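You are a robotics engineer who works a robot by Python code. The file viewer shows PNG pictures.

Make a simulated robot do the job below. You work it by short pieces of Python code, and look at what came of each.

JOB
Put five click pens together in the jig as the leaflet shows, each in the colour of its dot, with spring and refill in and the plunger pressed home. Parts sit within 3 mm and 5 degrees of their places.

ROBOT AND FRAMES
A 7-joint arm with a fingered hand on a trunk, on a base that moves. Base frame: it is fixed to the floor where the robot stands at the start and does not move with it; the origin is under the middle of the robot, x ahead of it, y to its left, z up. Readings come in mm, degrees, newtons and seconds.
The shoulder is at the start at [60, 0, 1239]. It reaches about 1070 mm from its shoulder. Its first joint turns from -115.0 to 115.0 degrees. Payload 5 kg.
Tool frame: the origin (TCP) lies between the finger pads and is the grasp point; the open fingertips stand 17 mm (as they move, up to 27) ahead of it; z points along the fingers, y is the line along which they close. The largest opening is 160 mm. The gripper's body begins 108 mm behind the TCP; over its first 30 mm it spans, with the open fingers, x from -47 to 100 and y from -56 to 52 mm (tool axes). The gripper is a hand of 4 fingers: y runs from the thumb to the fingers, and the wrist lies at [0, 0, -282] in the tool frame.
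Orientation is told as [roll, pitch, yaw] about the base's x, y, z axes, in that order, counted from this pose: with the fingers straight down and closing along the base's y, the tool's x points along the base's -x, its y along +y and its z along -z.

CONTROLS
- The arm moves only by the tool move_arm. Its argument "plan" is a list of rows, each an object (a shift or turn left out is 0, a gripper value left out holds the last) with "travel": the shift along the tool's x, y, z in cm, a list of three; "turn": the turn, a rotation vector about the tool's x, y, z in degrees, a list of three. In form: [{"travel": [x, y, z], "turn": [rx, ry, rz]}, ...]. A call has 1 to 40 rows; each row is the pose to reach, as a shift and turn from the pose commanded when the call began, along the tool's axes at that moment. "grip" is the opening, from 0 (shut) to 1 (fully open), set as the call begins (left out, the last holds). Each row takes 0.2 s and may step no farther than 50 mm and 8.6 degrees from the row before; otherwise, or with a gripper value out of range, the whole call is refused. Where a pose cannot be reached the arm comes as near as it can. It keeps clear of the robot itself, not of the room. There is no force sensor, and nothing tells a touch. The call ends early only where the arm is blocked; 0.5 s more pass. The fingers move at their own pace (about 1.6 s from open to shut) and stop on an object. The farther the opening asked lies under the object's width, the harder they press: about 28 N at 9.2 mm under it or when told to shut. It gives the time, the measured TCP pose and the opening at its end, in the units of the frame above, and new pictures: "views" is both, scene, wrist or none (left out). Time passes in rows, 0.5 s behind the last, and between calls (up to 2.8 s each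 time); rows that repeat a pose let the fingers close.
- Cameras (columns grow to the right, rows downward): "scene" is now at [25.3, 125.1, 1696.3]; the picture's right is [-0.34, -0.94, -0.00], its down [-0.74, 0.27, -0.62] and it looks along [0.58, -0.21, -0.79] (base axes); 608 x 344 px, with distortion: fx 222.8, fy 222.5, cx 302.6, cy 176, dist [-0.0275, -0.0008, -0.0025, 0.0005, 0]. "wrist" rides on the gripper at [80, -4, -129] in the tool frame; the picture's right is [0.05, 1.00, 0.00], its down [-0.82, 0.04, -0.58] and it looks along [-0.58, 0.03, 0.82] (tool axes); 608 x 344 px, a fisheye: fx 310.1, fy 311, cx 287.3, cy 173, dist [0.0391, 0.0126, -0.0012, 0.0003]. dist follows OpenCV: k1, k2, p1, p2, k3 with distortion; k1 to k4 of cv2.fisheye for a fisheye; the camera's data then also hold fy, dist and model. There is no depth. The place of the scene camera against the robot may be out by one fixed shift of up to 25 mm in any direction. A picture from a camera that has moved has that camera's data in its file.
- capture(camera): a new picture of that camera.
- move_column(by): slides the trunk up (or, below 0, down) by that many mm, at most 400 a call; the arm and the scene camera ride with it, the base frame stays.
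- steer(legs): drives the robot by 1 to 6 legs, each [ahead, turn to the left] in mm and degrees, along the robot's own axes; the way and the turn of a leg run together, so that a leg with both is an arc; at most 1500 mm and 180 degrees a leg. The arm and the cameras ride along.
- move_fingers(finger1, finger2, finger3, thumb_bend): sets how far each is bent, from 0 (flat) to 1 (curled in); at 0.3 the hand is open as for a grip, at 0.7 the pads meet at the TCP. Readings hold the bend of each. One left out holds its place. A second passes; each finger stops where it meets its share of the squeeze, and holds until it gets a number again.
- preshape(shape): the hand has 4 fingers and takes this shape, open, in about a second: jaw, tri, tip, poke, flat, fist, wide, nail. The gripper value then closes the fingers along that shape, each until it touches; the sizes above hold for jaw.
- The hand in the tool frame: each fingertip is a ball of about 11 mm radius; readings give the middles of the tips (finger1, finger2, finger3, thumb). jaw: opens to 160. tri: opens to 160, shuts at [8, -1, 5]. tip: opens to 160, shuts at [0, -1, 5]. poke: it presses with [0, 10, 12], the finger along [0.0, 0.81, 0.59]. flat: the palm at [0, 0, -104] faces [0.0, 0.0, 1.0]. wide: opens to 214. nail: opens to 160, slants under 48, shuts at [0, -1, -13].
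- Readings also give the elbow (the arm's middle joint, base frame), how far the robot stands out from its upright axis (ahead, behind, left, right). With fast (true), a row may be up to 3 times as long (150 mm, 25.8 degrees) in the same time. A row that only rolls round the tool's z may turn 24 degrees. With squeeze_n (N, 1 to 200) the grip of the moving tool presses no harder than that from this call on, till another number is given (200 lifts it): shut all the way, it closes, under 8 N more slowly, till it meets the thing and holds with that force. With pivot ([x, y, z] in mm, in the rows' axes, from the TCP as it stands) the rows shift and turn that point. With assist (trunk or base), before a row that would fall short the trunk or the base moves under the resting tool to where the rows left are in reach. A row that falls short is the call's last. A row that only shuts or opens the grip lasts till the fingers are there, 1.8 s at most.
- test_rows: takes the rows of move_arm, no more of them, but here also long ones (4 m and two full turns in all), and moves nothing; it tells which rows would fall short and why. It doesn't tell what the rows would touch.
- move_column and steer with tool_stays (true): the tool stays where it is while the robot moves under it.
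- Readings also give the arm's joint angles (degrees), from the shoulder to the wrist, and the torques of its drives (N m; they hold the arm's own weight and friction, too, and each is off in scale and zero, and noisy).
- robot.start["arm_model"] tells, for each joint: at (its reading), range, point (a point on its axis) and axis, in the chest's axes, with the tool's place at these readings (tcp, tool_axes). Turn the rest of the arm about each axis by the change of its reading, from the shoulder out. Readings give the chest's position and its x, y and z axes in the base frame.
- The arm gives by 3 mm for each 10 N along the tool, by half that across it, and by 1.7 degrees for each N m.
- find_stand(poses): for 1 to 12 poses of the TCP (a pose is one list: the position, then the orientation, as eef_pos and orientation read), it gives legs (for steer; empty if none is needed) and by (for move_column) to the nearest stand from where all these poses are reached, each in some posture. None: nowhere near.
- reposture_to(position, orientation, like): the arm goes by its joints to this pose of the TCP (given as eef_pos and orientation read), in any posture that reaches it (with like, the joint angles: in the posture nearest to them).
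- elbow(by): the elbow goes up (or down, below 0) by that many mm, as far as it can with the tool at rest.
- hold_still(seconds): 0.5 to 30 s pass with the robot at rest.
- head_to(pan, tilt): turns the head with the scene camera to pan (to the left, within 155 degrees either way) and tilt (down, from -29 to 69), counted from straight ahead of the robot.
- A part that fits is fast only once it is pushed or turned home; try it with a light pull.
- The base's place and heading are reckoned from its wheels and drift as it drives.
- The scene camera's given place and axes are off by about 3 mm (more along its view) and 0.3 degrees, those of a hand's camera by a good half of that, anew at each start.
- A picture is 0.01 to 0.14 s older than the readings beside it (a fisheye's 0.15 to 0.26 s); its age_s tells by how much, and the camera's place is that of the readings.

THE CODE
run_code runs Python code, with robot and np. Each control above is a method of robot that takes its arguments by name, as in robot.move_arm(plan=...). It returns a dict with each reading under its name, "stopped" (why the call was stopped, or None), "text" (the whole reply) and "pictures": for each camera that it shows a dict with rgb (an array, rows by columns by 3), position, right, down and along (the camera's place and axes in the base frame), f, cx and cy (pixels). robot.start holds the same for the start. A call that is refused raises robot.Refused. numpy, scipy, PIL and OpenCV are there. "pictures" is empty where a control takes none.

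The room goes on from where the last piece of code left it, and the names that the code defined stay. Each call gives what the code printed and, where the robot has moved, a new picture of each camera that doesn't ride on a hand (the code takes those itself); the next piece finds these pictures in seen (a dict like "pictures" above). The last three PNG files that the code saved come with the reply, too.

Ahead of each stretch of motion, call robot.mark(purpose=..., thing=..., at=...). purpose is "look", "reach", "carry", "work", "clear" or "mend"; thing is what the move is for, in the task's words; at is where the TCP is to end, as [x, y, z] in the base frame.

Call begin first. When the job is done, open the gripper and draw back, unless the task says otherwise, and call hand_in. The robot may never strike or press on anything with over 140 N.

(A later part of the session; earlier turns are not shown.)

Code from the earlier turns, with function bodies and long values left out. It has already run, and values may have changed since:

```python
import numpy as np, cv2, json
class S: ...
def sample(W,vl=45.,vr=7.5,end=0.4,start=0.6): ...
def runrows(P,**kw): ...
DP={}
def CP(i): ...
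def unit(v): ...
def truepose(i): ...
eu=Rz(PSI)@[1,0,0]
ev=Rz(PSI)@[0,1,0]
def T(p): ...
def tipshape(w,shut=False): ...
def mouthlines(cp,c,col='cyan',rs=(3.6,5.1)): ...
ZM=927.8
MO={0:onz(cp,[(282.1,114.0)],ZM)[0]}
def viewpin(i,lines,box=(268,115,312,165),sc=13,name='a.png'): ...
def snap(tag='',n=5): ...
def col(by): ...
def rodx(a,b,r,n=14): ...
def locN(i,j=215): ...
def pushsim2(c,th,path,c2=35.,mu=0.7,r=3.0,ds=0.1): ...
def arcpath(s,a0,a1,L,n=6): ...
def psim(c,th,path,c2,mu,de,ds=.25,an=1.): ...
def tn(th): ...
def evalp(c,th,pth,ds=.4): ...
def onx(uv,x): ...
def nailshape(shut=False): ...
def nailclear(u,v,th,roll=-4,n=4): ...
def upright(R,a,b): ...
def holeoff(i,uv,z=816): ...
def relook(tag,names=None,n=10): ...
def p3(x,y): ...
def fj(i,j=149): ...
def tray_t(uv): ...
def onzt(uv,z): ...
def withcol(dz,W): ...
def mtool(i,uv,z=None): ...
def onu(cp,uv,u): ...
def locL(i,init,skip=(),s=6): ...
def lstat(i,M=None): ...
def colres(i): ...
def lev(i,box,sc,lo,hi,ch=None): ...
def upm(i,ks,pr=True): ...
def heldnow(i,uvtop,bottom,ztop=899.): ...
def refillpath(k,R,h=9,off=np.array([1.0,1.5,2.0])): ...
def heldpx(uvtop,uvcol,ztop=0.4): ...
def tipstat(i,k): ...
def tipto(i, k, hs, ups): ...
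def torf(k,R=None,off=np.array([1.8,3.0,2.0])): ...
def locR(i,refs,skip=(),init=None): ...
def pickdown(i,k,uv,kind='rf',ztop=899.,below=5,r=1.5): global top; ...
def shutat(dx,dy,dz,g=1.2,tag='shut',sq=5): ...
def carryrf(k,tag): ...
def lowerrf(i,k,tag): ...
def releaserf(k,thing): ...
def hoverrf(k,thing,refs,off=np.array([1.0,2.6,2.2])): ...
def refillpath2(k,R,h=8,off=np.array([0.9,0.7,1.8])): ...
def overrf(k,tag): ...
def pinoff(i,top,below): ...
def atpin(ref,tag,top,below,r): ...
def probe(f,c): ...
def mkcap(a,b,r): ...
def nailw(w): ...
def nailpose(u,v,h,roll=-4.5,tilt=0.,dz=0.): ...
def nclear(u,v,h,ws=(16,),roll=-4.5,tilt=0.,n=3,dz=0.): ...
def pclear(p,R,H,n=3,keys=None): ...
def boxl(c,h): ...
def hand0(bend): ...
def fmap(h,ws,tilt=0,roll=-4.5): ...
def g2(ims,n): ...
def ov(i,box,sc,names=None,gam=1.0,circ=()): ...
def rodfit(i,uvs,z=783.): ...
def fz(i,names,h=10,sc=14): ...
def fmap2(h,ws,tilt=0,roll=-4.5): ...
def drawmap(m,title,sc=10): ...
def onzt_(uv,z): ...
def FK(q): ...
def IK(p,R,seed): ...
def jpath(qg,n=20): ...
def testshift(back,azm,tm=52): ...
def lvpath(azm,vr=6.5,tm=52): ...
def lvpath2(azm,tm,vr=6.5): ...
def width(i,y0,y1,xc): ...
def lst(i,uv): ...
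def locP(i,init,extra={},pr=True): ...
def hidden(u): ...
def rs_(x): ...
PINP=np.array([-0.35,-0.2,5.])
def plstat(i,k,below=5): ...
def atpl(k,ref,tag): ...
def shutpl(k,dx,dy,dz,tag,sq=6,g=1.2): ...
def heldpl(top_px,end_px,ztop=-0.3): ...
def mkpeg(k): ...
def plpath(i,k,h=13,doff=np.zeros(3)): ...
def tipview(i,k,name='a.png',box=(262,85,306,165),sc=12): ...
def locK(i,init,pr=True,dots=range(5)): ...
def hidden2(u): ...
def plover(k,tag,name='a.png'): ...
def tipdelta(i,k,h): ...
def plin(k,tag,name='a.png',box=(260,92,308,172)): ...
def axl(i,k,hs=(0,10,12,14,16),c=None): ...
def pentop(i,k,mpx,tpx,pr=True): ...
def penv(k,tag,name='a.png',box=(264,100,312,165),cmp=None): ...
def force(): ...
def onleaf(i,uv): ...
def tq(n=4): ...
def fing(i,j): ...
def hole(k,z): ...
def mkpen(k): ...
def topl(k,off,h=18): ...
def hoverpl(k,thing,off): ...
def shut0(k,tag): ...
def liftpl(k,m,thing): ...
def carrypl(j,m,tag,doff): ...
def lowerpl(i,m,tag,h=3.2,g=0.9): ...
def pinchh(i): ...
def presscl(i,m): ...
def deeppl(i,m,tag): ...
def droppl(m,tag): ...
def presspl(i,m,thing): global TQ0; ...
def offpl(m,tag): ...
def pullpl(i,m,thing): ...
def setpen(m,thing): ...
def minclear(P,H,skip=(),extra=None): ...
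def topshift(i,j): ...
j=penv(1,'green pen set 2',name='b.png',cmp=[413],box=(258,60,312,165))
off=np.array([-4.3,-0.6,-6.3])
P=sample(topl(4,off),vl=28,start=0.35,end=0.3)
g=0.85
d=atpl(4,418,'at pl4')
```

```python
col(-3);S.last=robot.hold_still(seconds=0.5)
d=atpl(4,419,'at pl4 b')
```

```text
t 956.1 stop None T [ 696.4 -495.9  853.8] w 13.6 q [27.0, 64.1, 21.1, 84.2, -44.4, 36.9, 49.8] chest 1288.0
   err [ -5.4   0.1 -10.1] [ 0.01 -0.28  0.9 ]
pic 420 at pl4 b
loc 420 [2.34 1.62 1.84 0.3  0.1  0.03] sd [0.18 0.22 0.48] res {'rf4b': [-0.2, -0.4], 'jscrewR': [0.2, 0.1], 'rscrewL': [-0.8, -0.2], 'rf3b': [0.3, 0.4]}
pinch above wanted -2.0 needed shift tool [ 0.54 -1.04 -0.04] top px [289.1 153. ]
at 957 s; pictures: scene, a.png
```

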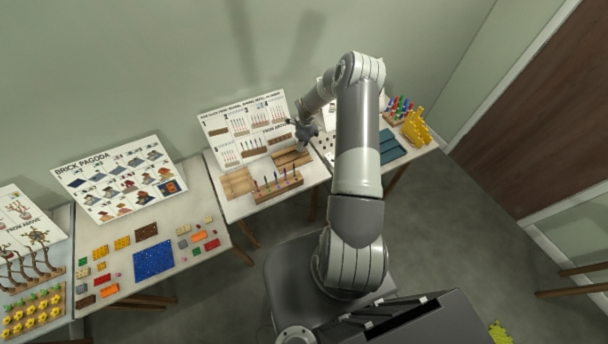

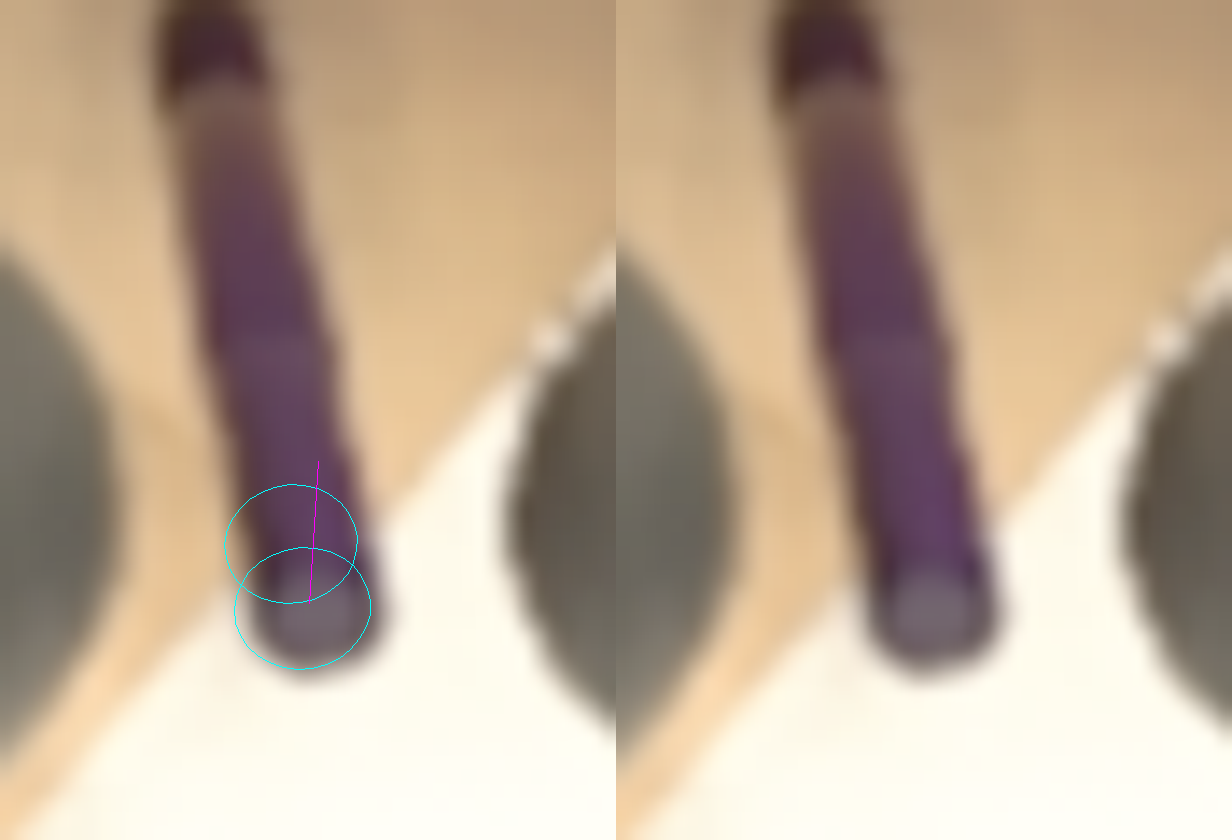

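```python
shut0(4,'pl4 shut')
```

```text
t 958.0 stop None T [ 696.3 -495.9  853.8] w 1.9 q [27.0, 64.1, 21.1, 84.2, -44.4, 36.9, 49.8] chest 1288.0
   err [ -5.5   0.1 -10.1] [ 0.01 -0.28  0.9 ]
pic 421 pl4 shut
1.5 [[30.1, 98.6, 2.6], [0.6, 10.9, 5.3], [-30.3, 98.0, 3.7], [0.1, -13.2, 4.2]]
at 959 s; pictures: scene, a.png
```

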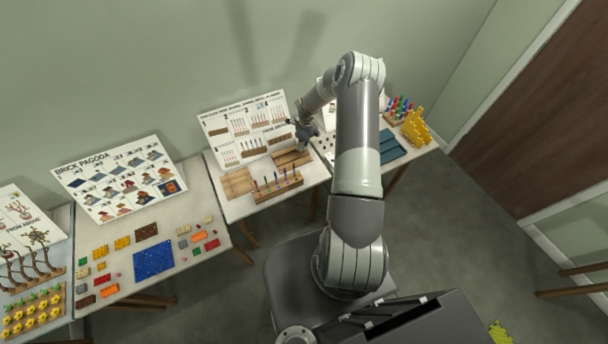

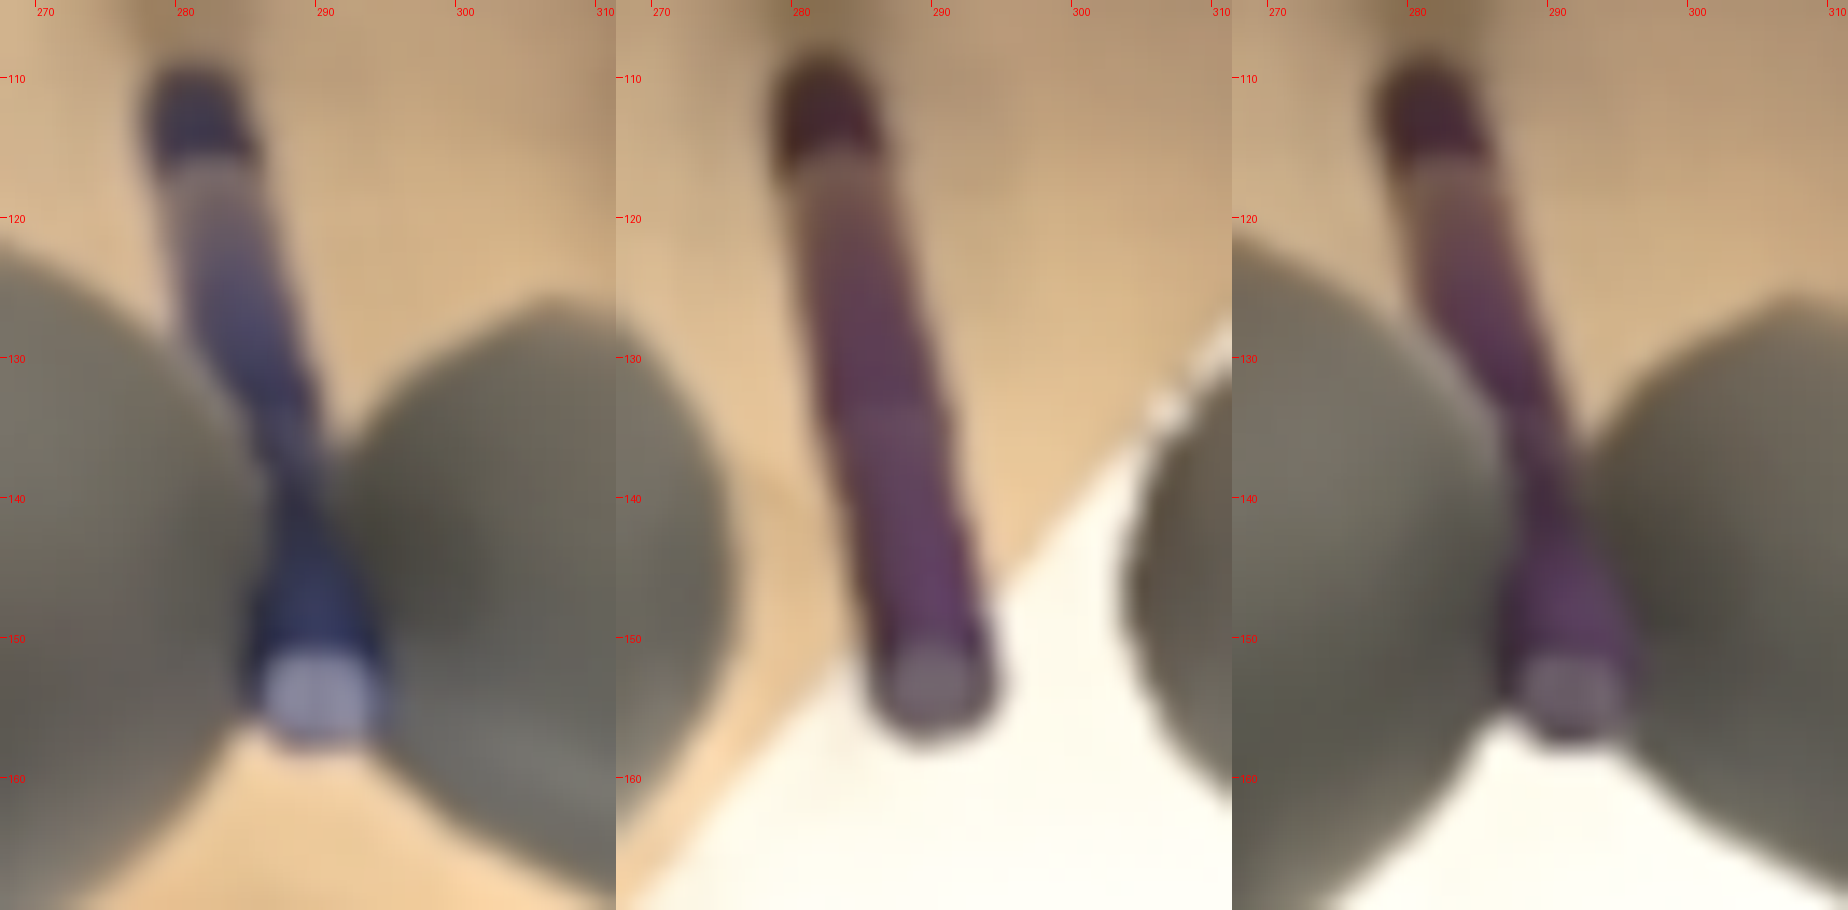

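```python
j=liftpl(4,3,'purple plunger')
```

```text
t 959.8 stop None T [ 696.2 -494.2  889.3] w 1.5 q [27.5, 64.1, 22.0, 84.3, -45.7, 37.4, 50.5] chest 1321.9
   err [ -5.9   1.8 -10.6] [ 0.01 -0.28  0.9 ]
pic 422 pl4 lifted
loc 422 [ 2.84  0.98  3.29  0.07  0.1  -0.02] sd [0.29 0.28 0.52] res {'rf3b': [0.3, 0.5], 'rf4b': [-0.2, -0.7], 'jscrewR': [-0.4, 0.4], 'rscrewL': [0.0, -0.2]}
1.5 [[29.9, 95.0, 5.0], [0.6, 10.9, 5.3], [-29.8, 93.7, 5.0], [0.1, -13.2, 4.2]]
at 960 s; pictures: scene, a.png
```

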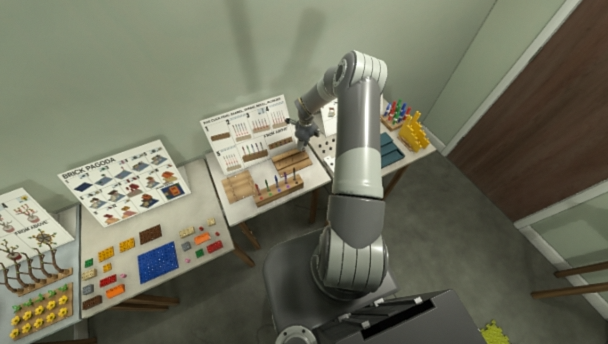

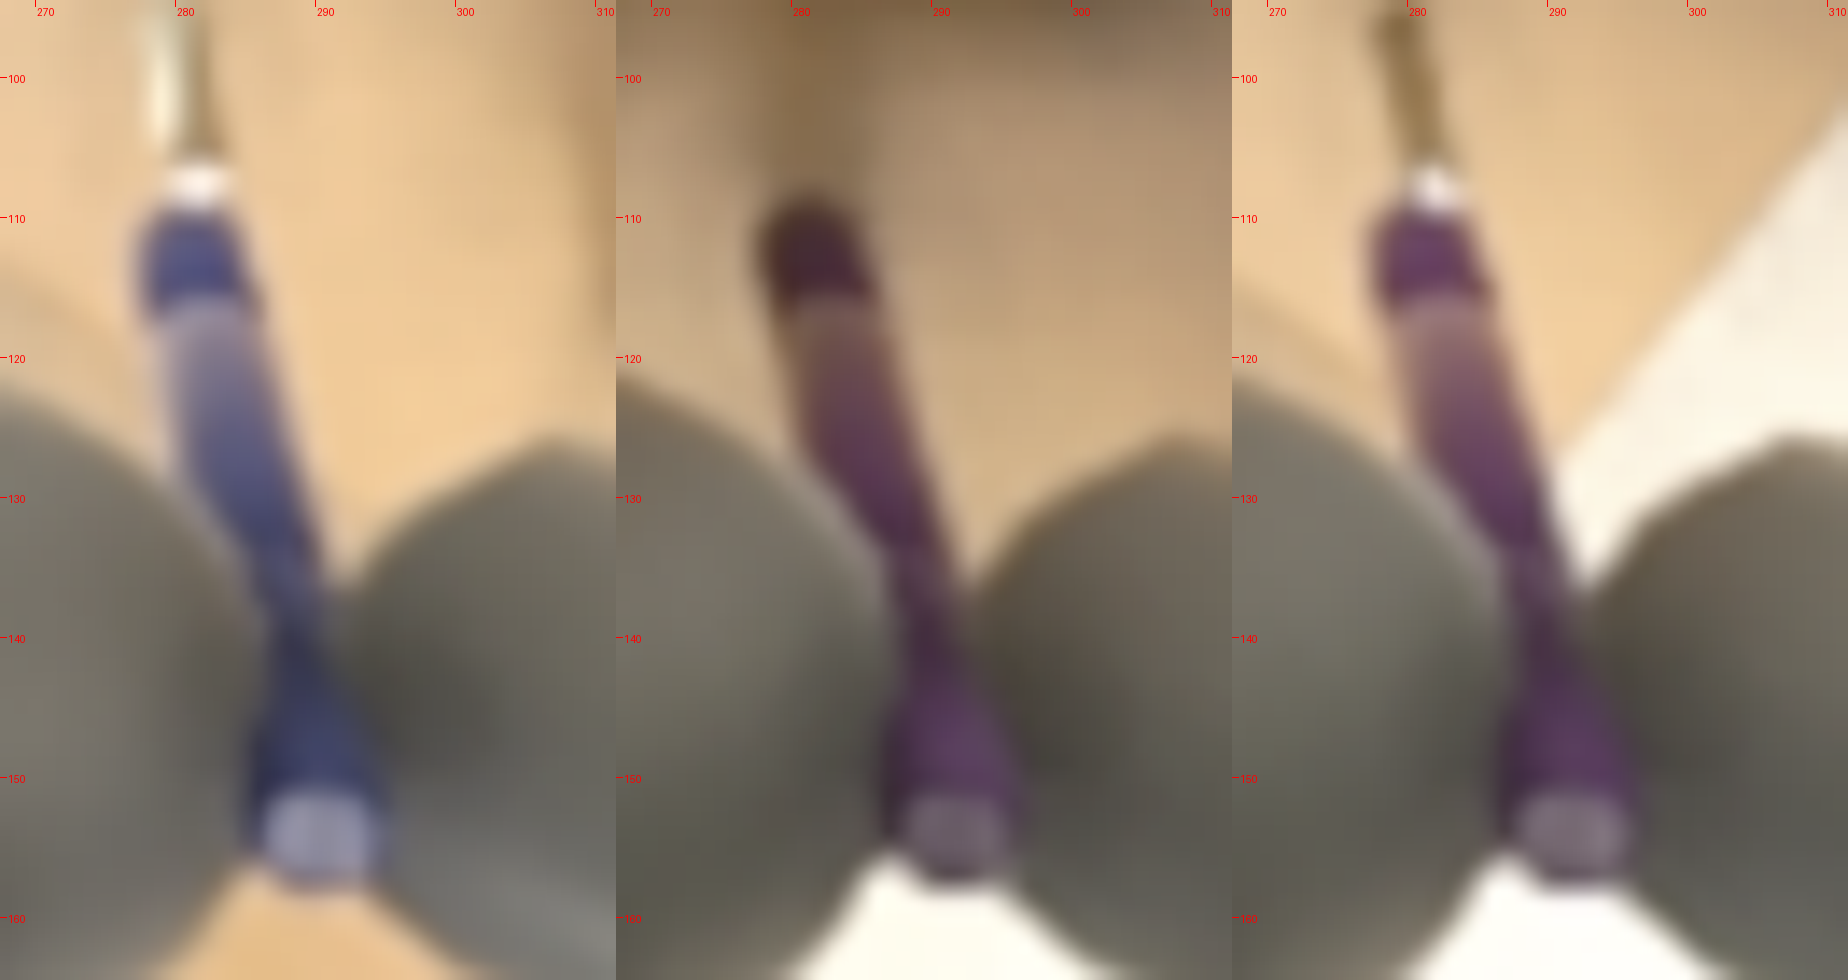

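```python
RTOP,TIP=heldpl((291.7,154.0),(281.5,112.6),-1.9);print(RTOP,TIP)
pt,Rt=truepose(j);S.off=pt-S.p;print(S.off)
doff=np.array([-5.5,-0.3,0])-S.off;doff[2]=-0.8;print(doff)
ax=Rt@unit(TIP-RTOP);print('lean',np.degrees([ax@eu,ax@ev]).round(2))
P=sample(plpath(j,3,doff=doff),vl=24,start=.45,end=.25);print(len(P))
print(minclear(P,tipshape(5,True),extra=rodx(RTOP,TIP,2.7)))
for p,R in P: print(T(p).round(1))
print(T(MO[3]))
```

```text
[ 0.13  0.58 -1.9 ] [-3.23 -5.28 54.4 ]
[-2.83  1.77 -6.88]
[-2.67 -2.07 -0.8 ]
lean [-0.24  1.6 ]
13
10.231339788404636
[ 698.8 -493.2  912.9]
[ 692.9 -485.5  932.5]
[ 684.7 -474.8  951.3]
[ 674.8 -461.8  967.6]
[ 663.6 -447.2  981.8]
[ 651.3 -431.2  992.9]
[ 637.9 -413.6  999.7]
[ 624.1 -395.6 1004.6]
[ 610.2 -377.4 1007.9]
[ 596.1 -359.1 1009.2]
[ 584.6 -344.  1007.4]
[ 577.5 -334.7 1005. ]
[ 573.2 -329.1 1003.2]
[ 567.98 -328.74  927.8 ]
at 960 s; pictures: none, as the robot has not moved
```

```python
i=carrypl(j,3,'pl over purple',doff)
```

```text
lean [-0.24  1.6 ]
q range [ 13.  37.  19.  86. -46.  25.  51.] [ 28.  62.  23. 121. -44.  38.  80.] max step [2.2 3.3 0.9 3.7 0.3 1.8 3.6]
13 rows; nearest: [(10.2, 'bar3', 'part', 12), (13.4, 'ppeg4', 'part', 0), (26.1, 'pen4', 'part', 9), (31.0, 'bar4', 'part', 10)]
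every row is in reach
t 963.3 stop None T [ 565.5 -328.8  990.7] w 1.5 q [13.3, 36.5, 18.4, 121.5, -43.8, 24.3, 77.8] chest 1322.1
   err [ -7.6  -1.1 -12.5] [ 0.41 -0.02  0.74]
pic 423 pl over purple
1.5 [[29.9, 95.0, 5.0], [0.6, 10.9, 5.3], [-29.8, 93.7, 5.0], [0.1, -13.2, 4.2]]
loc 423 [ 1.52 -0.19  1.64 -0.03 -0.08  0.03] sd [0.4  0.42 0.37] res {'jscrewR': [-0.3, 0.2], 'rscrewL': [0.0, 0.0], 'rf3b': [0.0, 0.0], 'rf4b': [0.2, -0.1], 'd0': [0.0, -0.0], 'd1': [-0.1, 0.1], 'd3': [0.0, 0.1], 'd4': [0.1, -0.2]}
mouth 3 [ 568.  -328.7  927.8] -> [ 567.6 -328.9  927.8]
tip above mouth 11.8 shift T [-0.99 -0.03] lean deg [0.02 0.37]
at 964 s; pictures: scene, a.png, b.png
```

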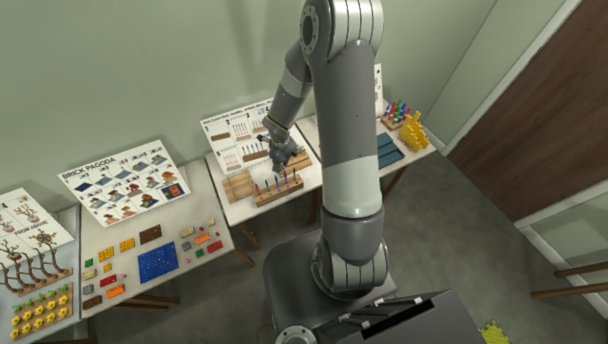

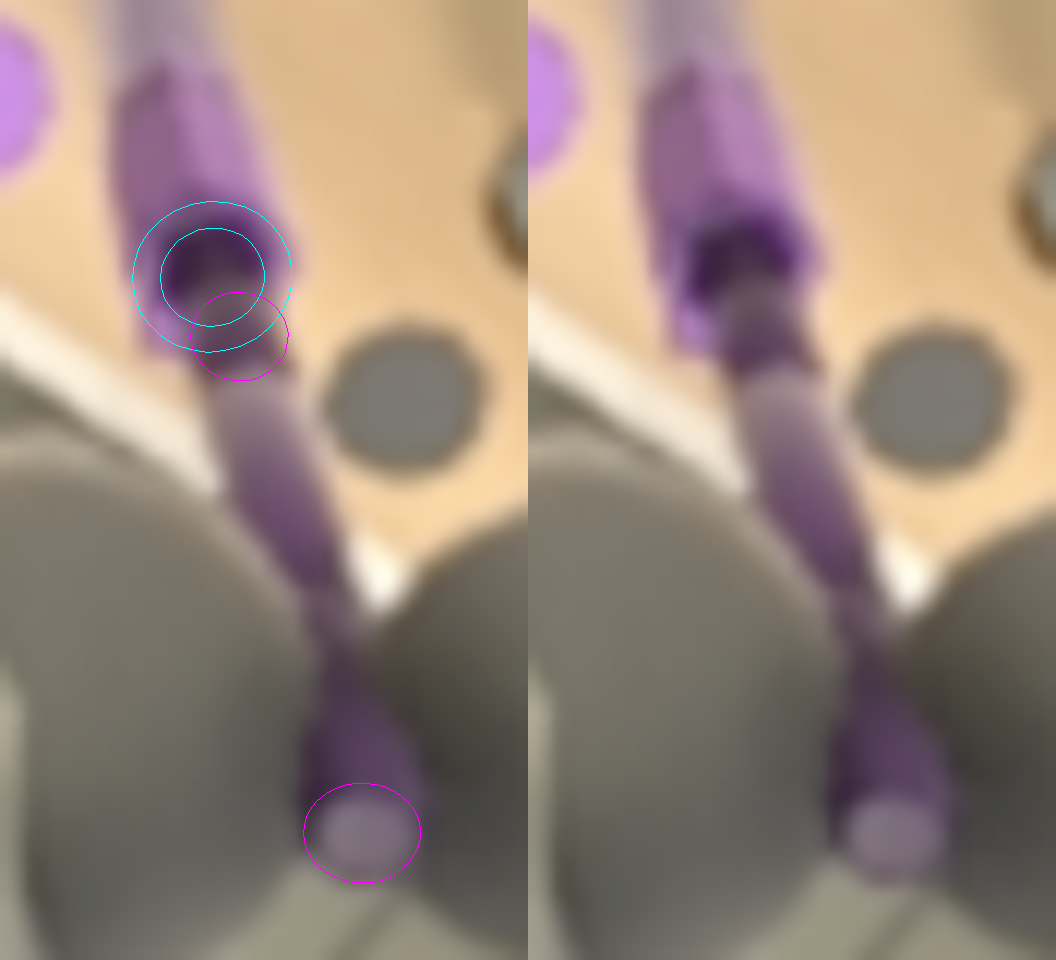

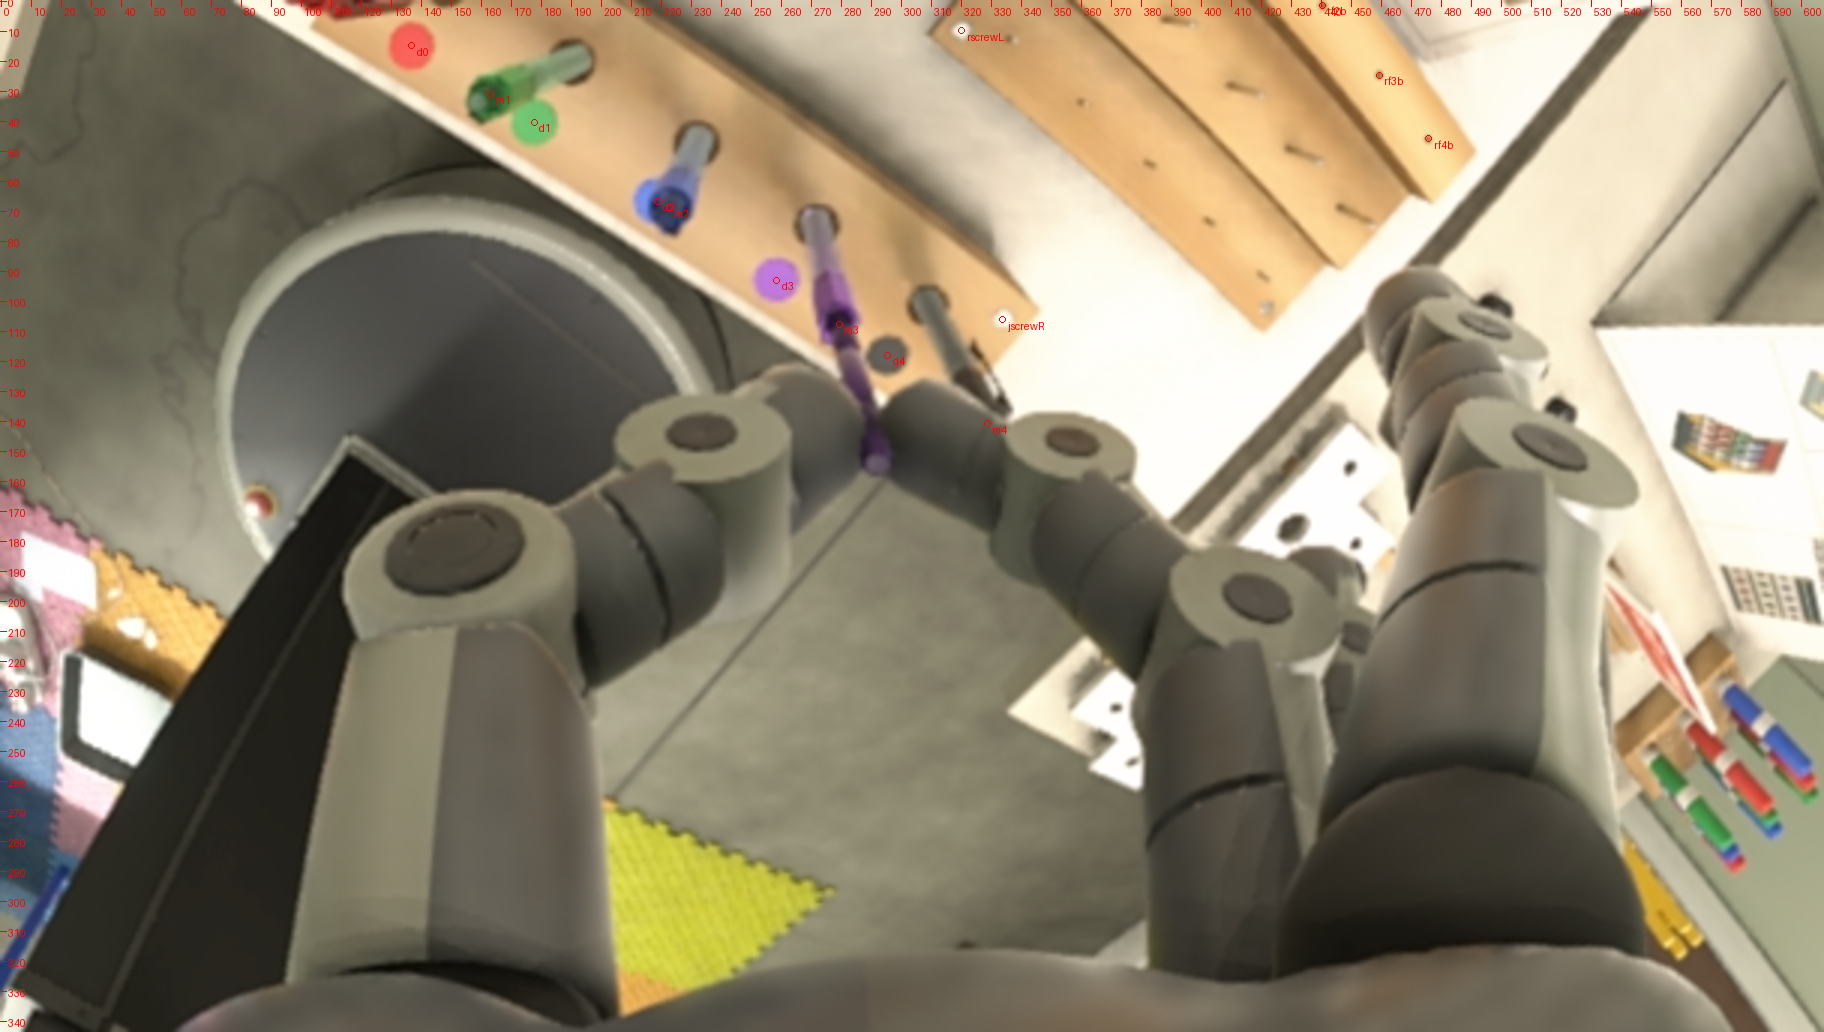

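```python
i=lowerpl(i,3,'pl at purple',h=3.6)
```

```text
t 964.9 stop None T [ 566.4 -328.7  984.2] w 1.5 q [12.6, 37.3, 17.4, 121.5, -44.1, 23.2, 78.7] chest 1322.1
   err [ -5.9  -0.6 -10.8] [ 0.41 -0.02  0.74]
pic 424 pl at purple
loc 424 [ 1.61  0.19  2.09 -0.05 -0.05  0.01] sd [0.41 0.41 0.38] res {'jscrewR': [-0.2, 0.2], 'rscrewL': [-0.2, 0.1], 'rf3b': [0.1, 0.0], 'rf4b': [0.2, -0.3], 'd0': [0.1, -0.1], 'd1': [-0.0, -0.0], 'd3': [0.1, 0.1]}
tip above mouth 4.2 shift T [ 0.31 -0.04] lean deg [-0.03  0.4 ]
mouth px [281.32 110.07] tip px [281.5 112.6] 1.5
at 965 s; pictures: scene, a.png
```

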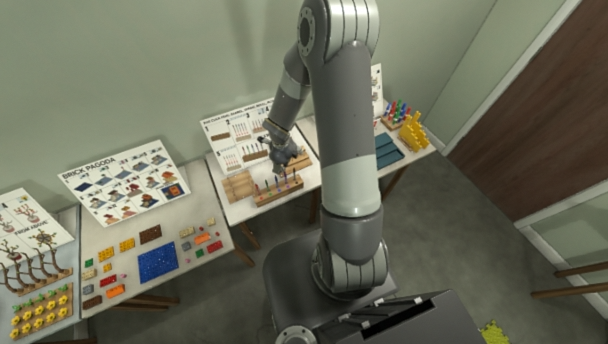

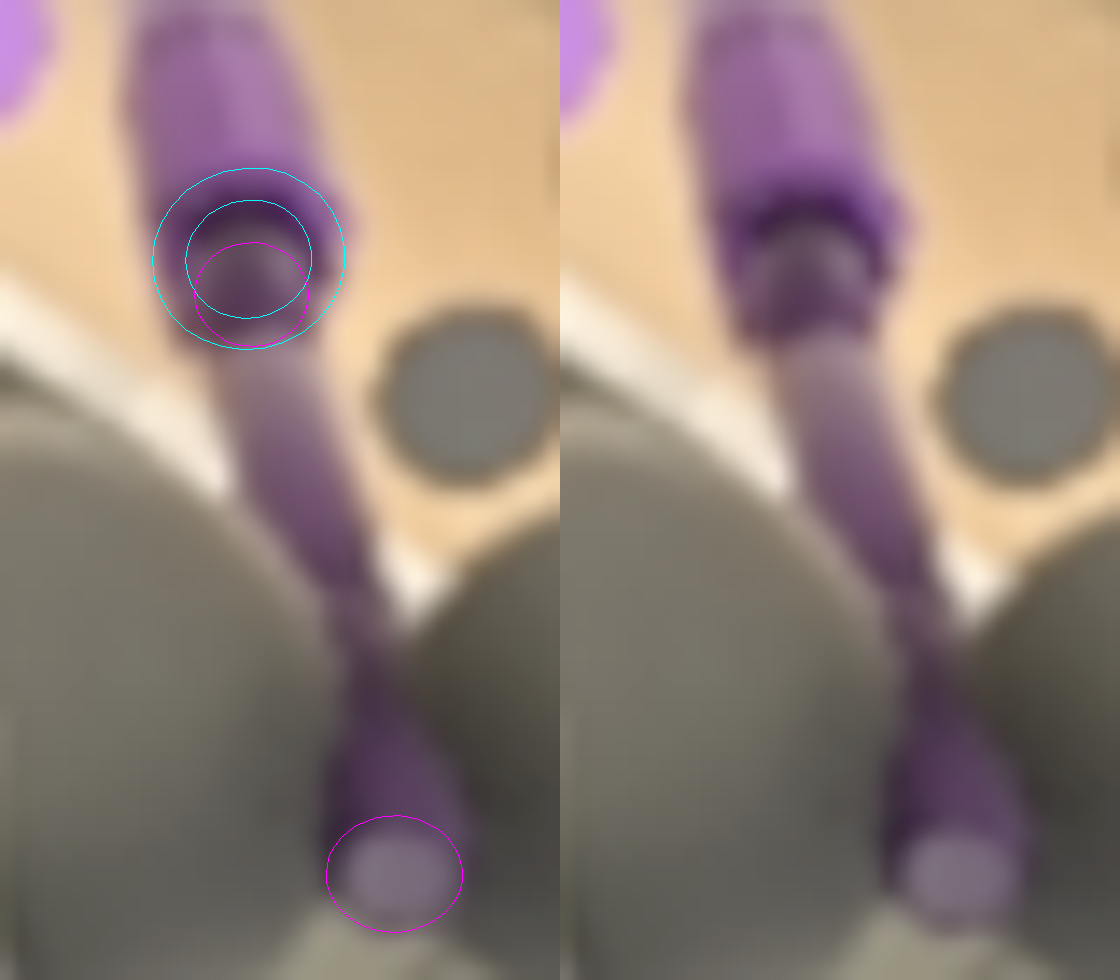

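```python
col(-10);S.last=robot.hold_still(seconds=0.5)
i=plin(3,'pl in purple');presscl(i,3);print(topshift(i,424))
```

```text
t 966.1 stop None T [ 565.7 -329.9  974.8] w 1.5 q [12.6, 37.3, 17.4, 121.5, -44.1, 23.2, 78.7] chest 1312.5
   err [ -6.4  -1.9 -10.2] [ 0.41 -0.02  0.74]
pic 425 pl in purple
top above mouth 50.5 n 7 [ 1.38 -0.17  1.33 -0.06 -0.11  0.02]
tip above mouth -6.2 shift T [ 0.04 -0.29] lean deg [-0.04  0.31]
1.5 [0.6, 10.9, 5.3] [0.1, -13.2, 4.2] [0.77, -19.99, 1.77, -6.6, -0.12, -0.24, 0.01]
room at press [(15.9, 'pen4', 'f2tip'), (16.6, 'pen2', 'thtip'), (20.1, 'bar2', 'thtip')] [(14.1, 'pen4', 'f2tip'), (14.5, 'pen2', 'thtip'), (16.5, 'bar2', 'thtip')]
(array([0., 0.]), 1.0)
at 967 s; pictures: scene, a.png
```

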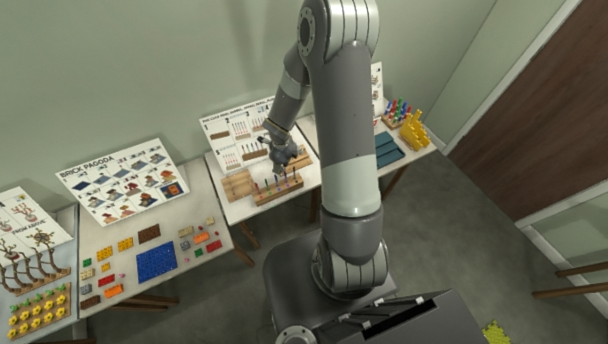

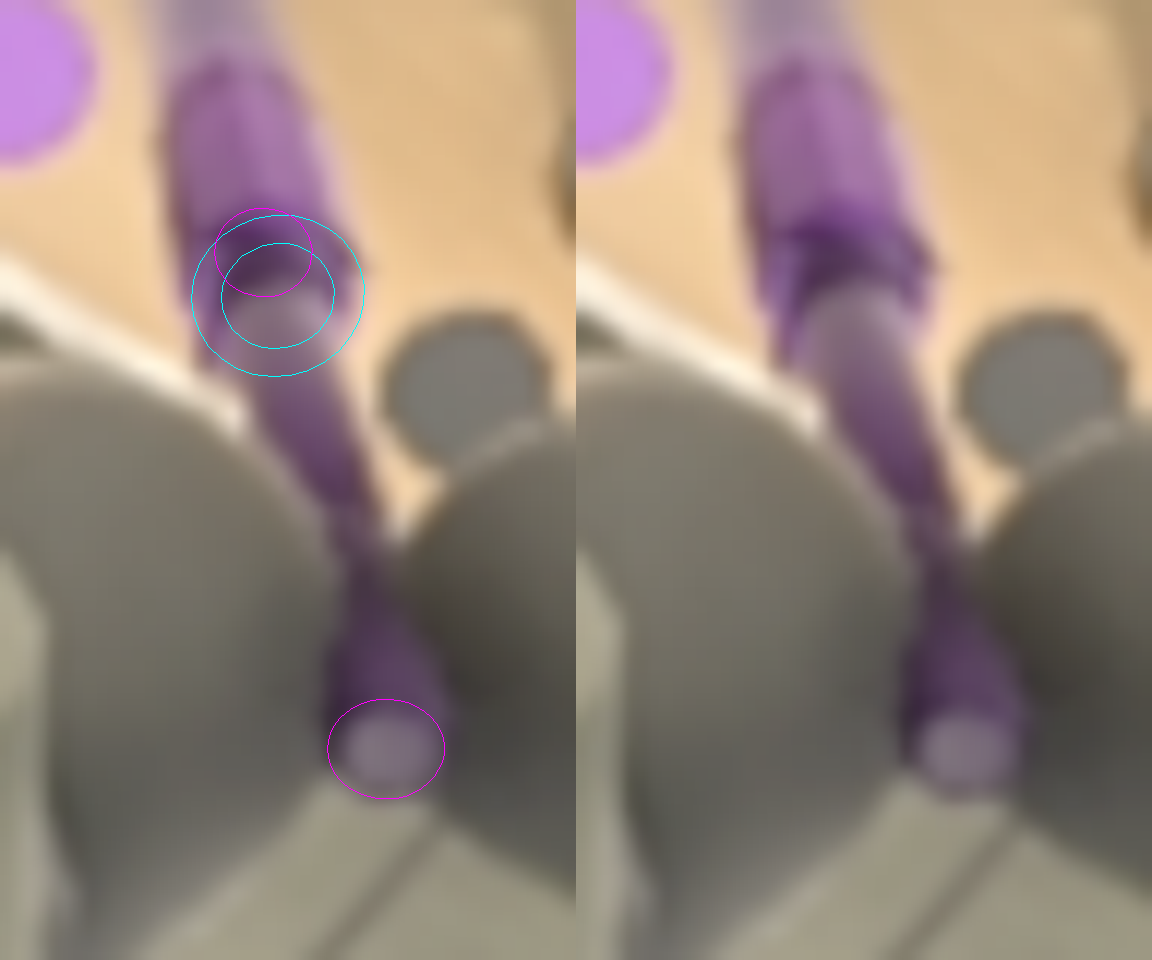

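```python
i2=deeppl(i,3,'pl deep purple');print(topshift(i2,i), pinchh(i2))
```

```text
t 967.6 stop None T [ 565.1 -329.   954.1] w 1.5 q [12.7, 37.3, 17.6, 121.5, -44.4, 23.3, 78.9] chest 1289.1
   err [-7.1 -1.1 -9.3] [ 0.41 -0.02  0.74]
pic 426 pl deep purple
top above mouth 29.2 n 7 [ 2.14  0.79  2.13 -0.04 -0.06 -0.04]
tip above mouth -27.5 shift T [-0.31 -0.55] lean deg [-0.03  0.33]
1.5 [0.6, 10.9, 5.3] [0.1, -13.2, 4.2] [1.63, -20.55, 2.29, -6.28, -0.06, -0.25, 0.08]
(array([ 0.  , -0.12]), 1.0) 22.227772511637227
at 968 s; pictures: scene, a.png
```

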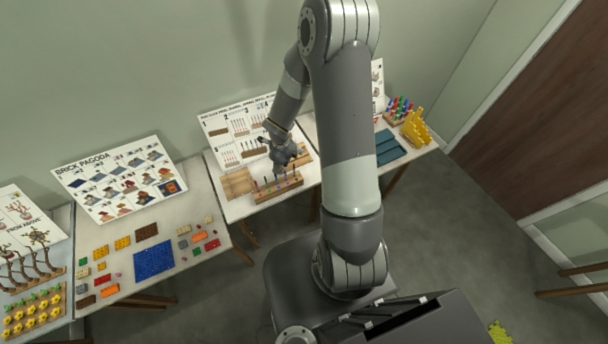

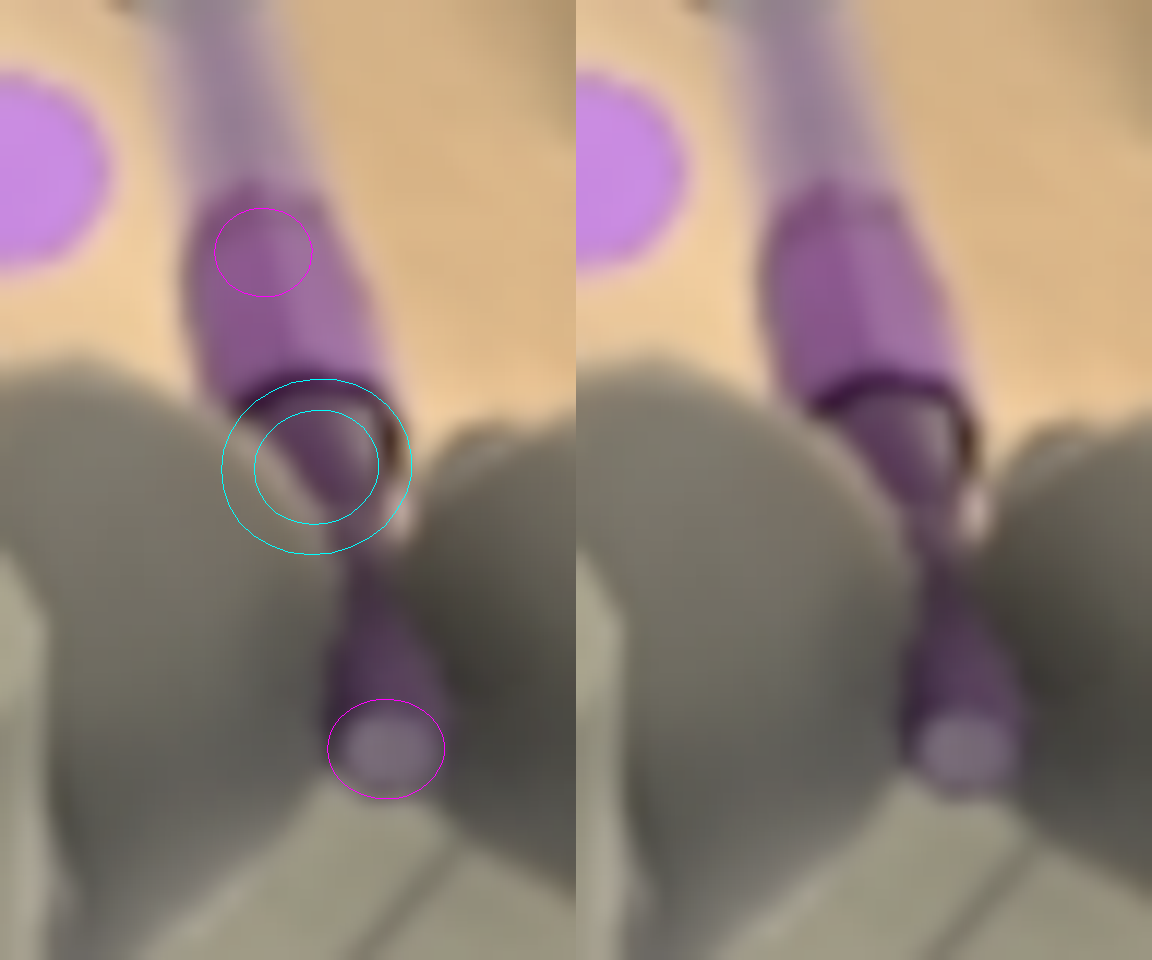

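```python
i=droppl(3,'pl dropped purple')
```

```text
t 970.0 stop None T [ 565.1 -329.   954. ] w 10.8 q [12.7, 37.3, 17.6, 121.5, -44.4, 23.3, 78.9] chest 1289.1
   err [-7.1 -1.1 -9.4] [ 0.41 -0.02  0.74]
pic 427 pl dropped purple
10.8 pinch 22.2
[array([285.9, 130.4]), array([287.7, 137.9])]
at 971 s; pictures: scene, a.png
```

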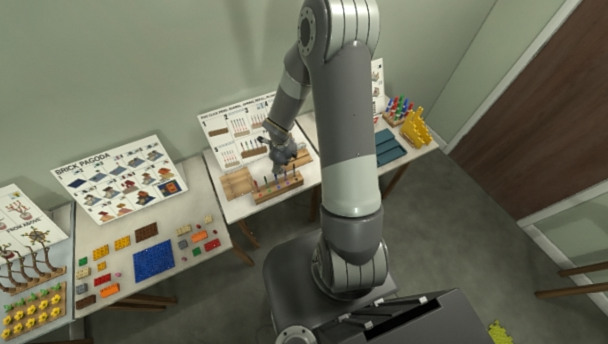

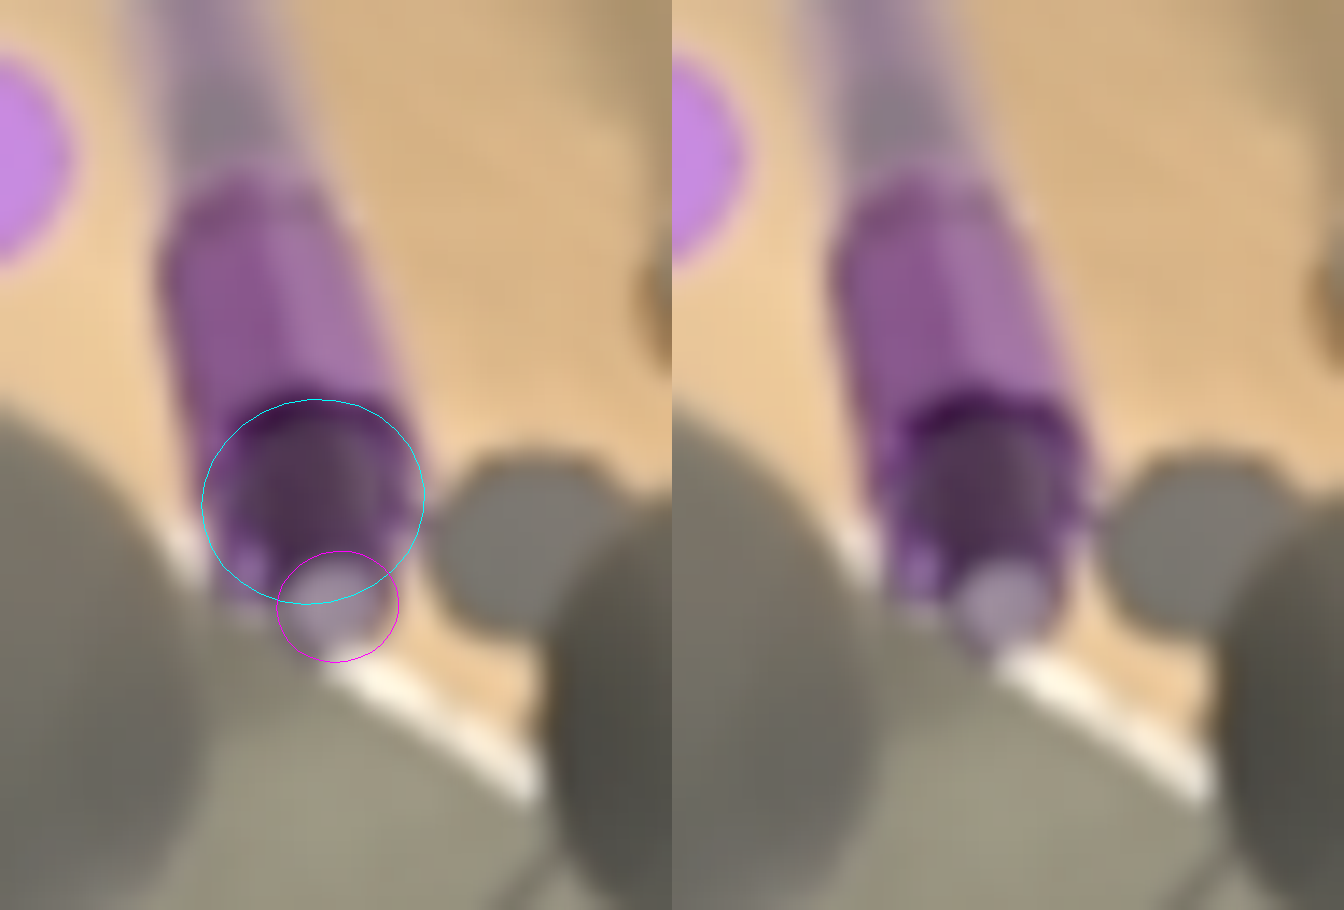

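```python
M,X,h=pentop(i,3,(285.6,130.0),(287.1,137.6))
pt,Rt=truepose(i);sh=Rt.T@((X-(pt+Rt@PINP))*[1,1,0]);print(sh)
if np.hypot(sh[0],sh[1])<1.8 and 8<h<13:
    j=presspl(i,3,'purple plunger')
```

```text
mouth [ 567.8 -328.6  927.8] top over mouth 10.0 res [ 0.25 -0.06] pinch over top 12.2 shift tool [-0.06 -0.12 -0.02]
[-0.06 -0.12 -0.02]
t 971.5 stop None T [ 565. -329.  954.] w 0.0 q [12.7, 37.3, 17.6, 121.5, -44.4, 23.3, 78.9] chest 1289.1
   err [-7.2 -1.1 -9.4] [ 0.41 -0.02  0.74]
t 972.4 stop None T [ 566.2 -328.5  942.1] w 0.0 q [13.2, 36.5, 18.5, 121.6, -45.9, 24.4, 80.4] chest 1271.8
   err [-6.1 -0.4 -2.6] [-0.09 -0.37  0.5 ]
torque [ -0.11 -11.67   0.31  -2.     0.09   0.02   0.16] sd [0.06 0.18 0.63 0.16 0.02 0.02 0.06]
F~ 20.6
pic 428 purple plunger pressed
pinch over mouth 10.9 n 7 w 0.0 [-0.4, 6.4, 6.3] [0.4, -10.7, 3.0] [-0.04, -11.49, 0.94, -2.16, 0.07, 0.05, 0.1] mouth px [286.3 139.6]
at 973 s; pictures: scene, a.png
```

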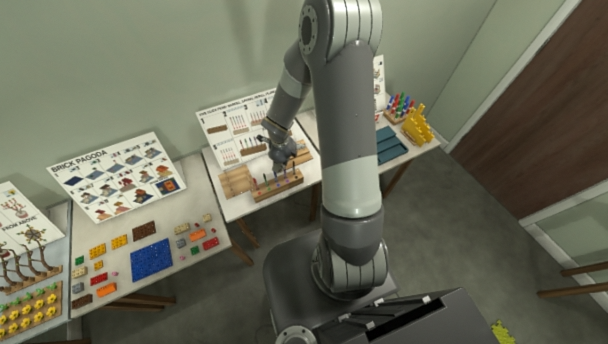

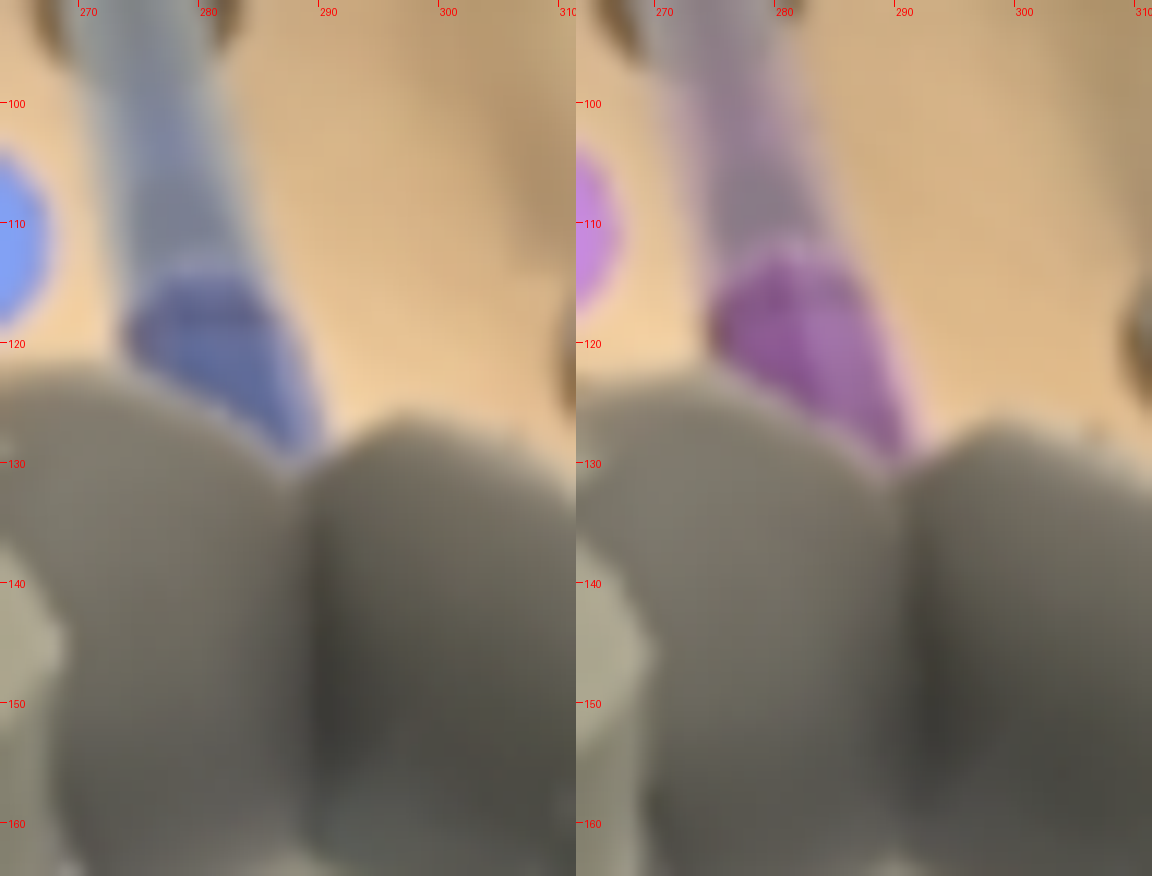

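```python
i=offpl(3,'purple off')
```

```text
t 974.4 stop None T [ 565.5 -327.7  953. ] w 0.0 q [12.7, 37.5, 18.0, 121.5, -46.7, 23.8, 81.5] chest 1292.2
   err [ -6.9   0.2 -11.7] [-0.08 -0.09  0.31]
t 975.4 stop None T [ 565.4 -327.7  953.4] w 12.0 q [12.7, 37.4, 18.0, 121.5, -46.7, 23.8, 81.5] chest 1292.3
   err [ -7.    0.2 -11.3] [-0.08 -0.09  0.31]
pic 429 purple off
12.2 pinch 23.4
[array([285.4, 127.4]), array([287.5, 135.8])]
at 976 s; pictures: scene, a.png
```

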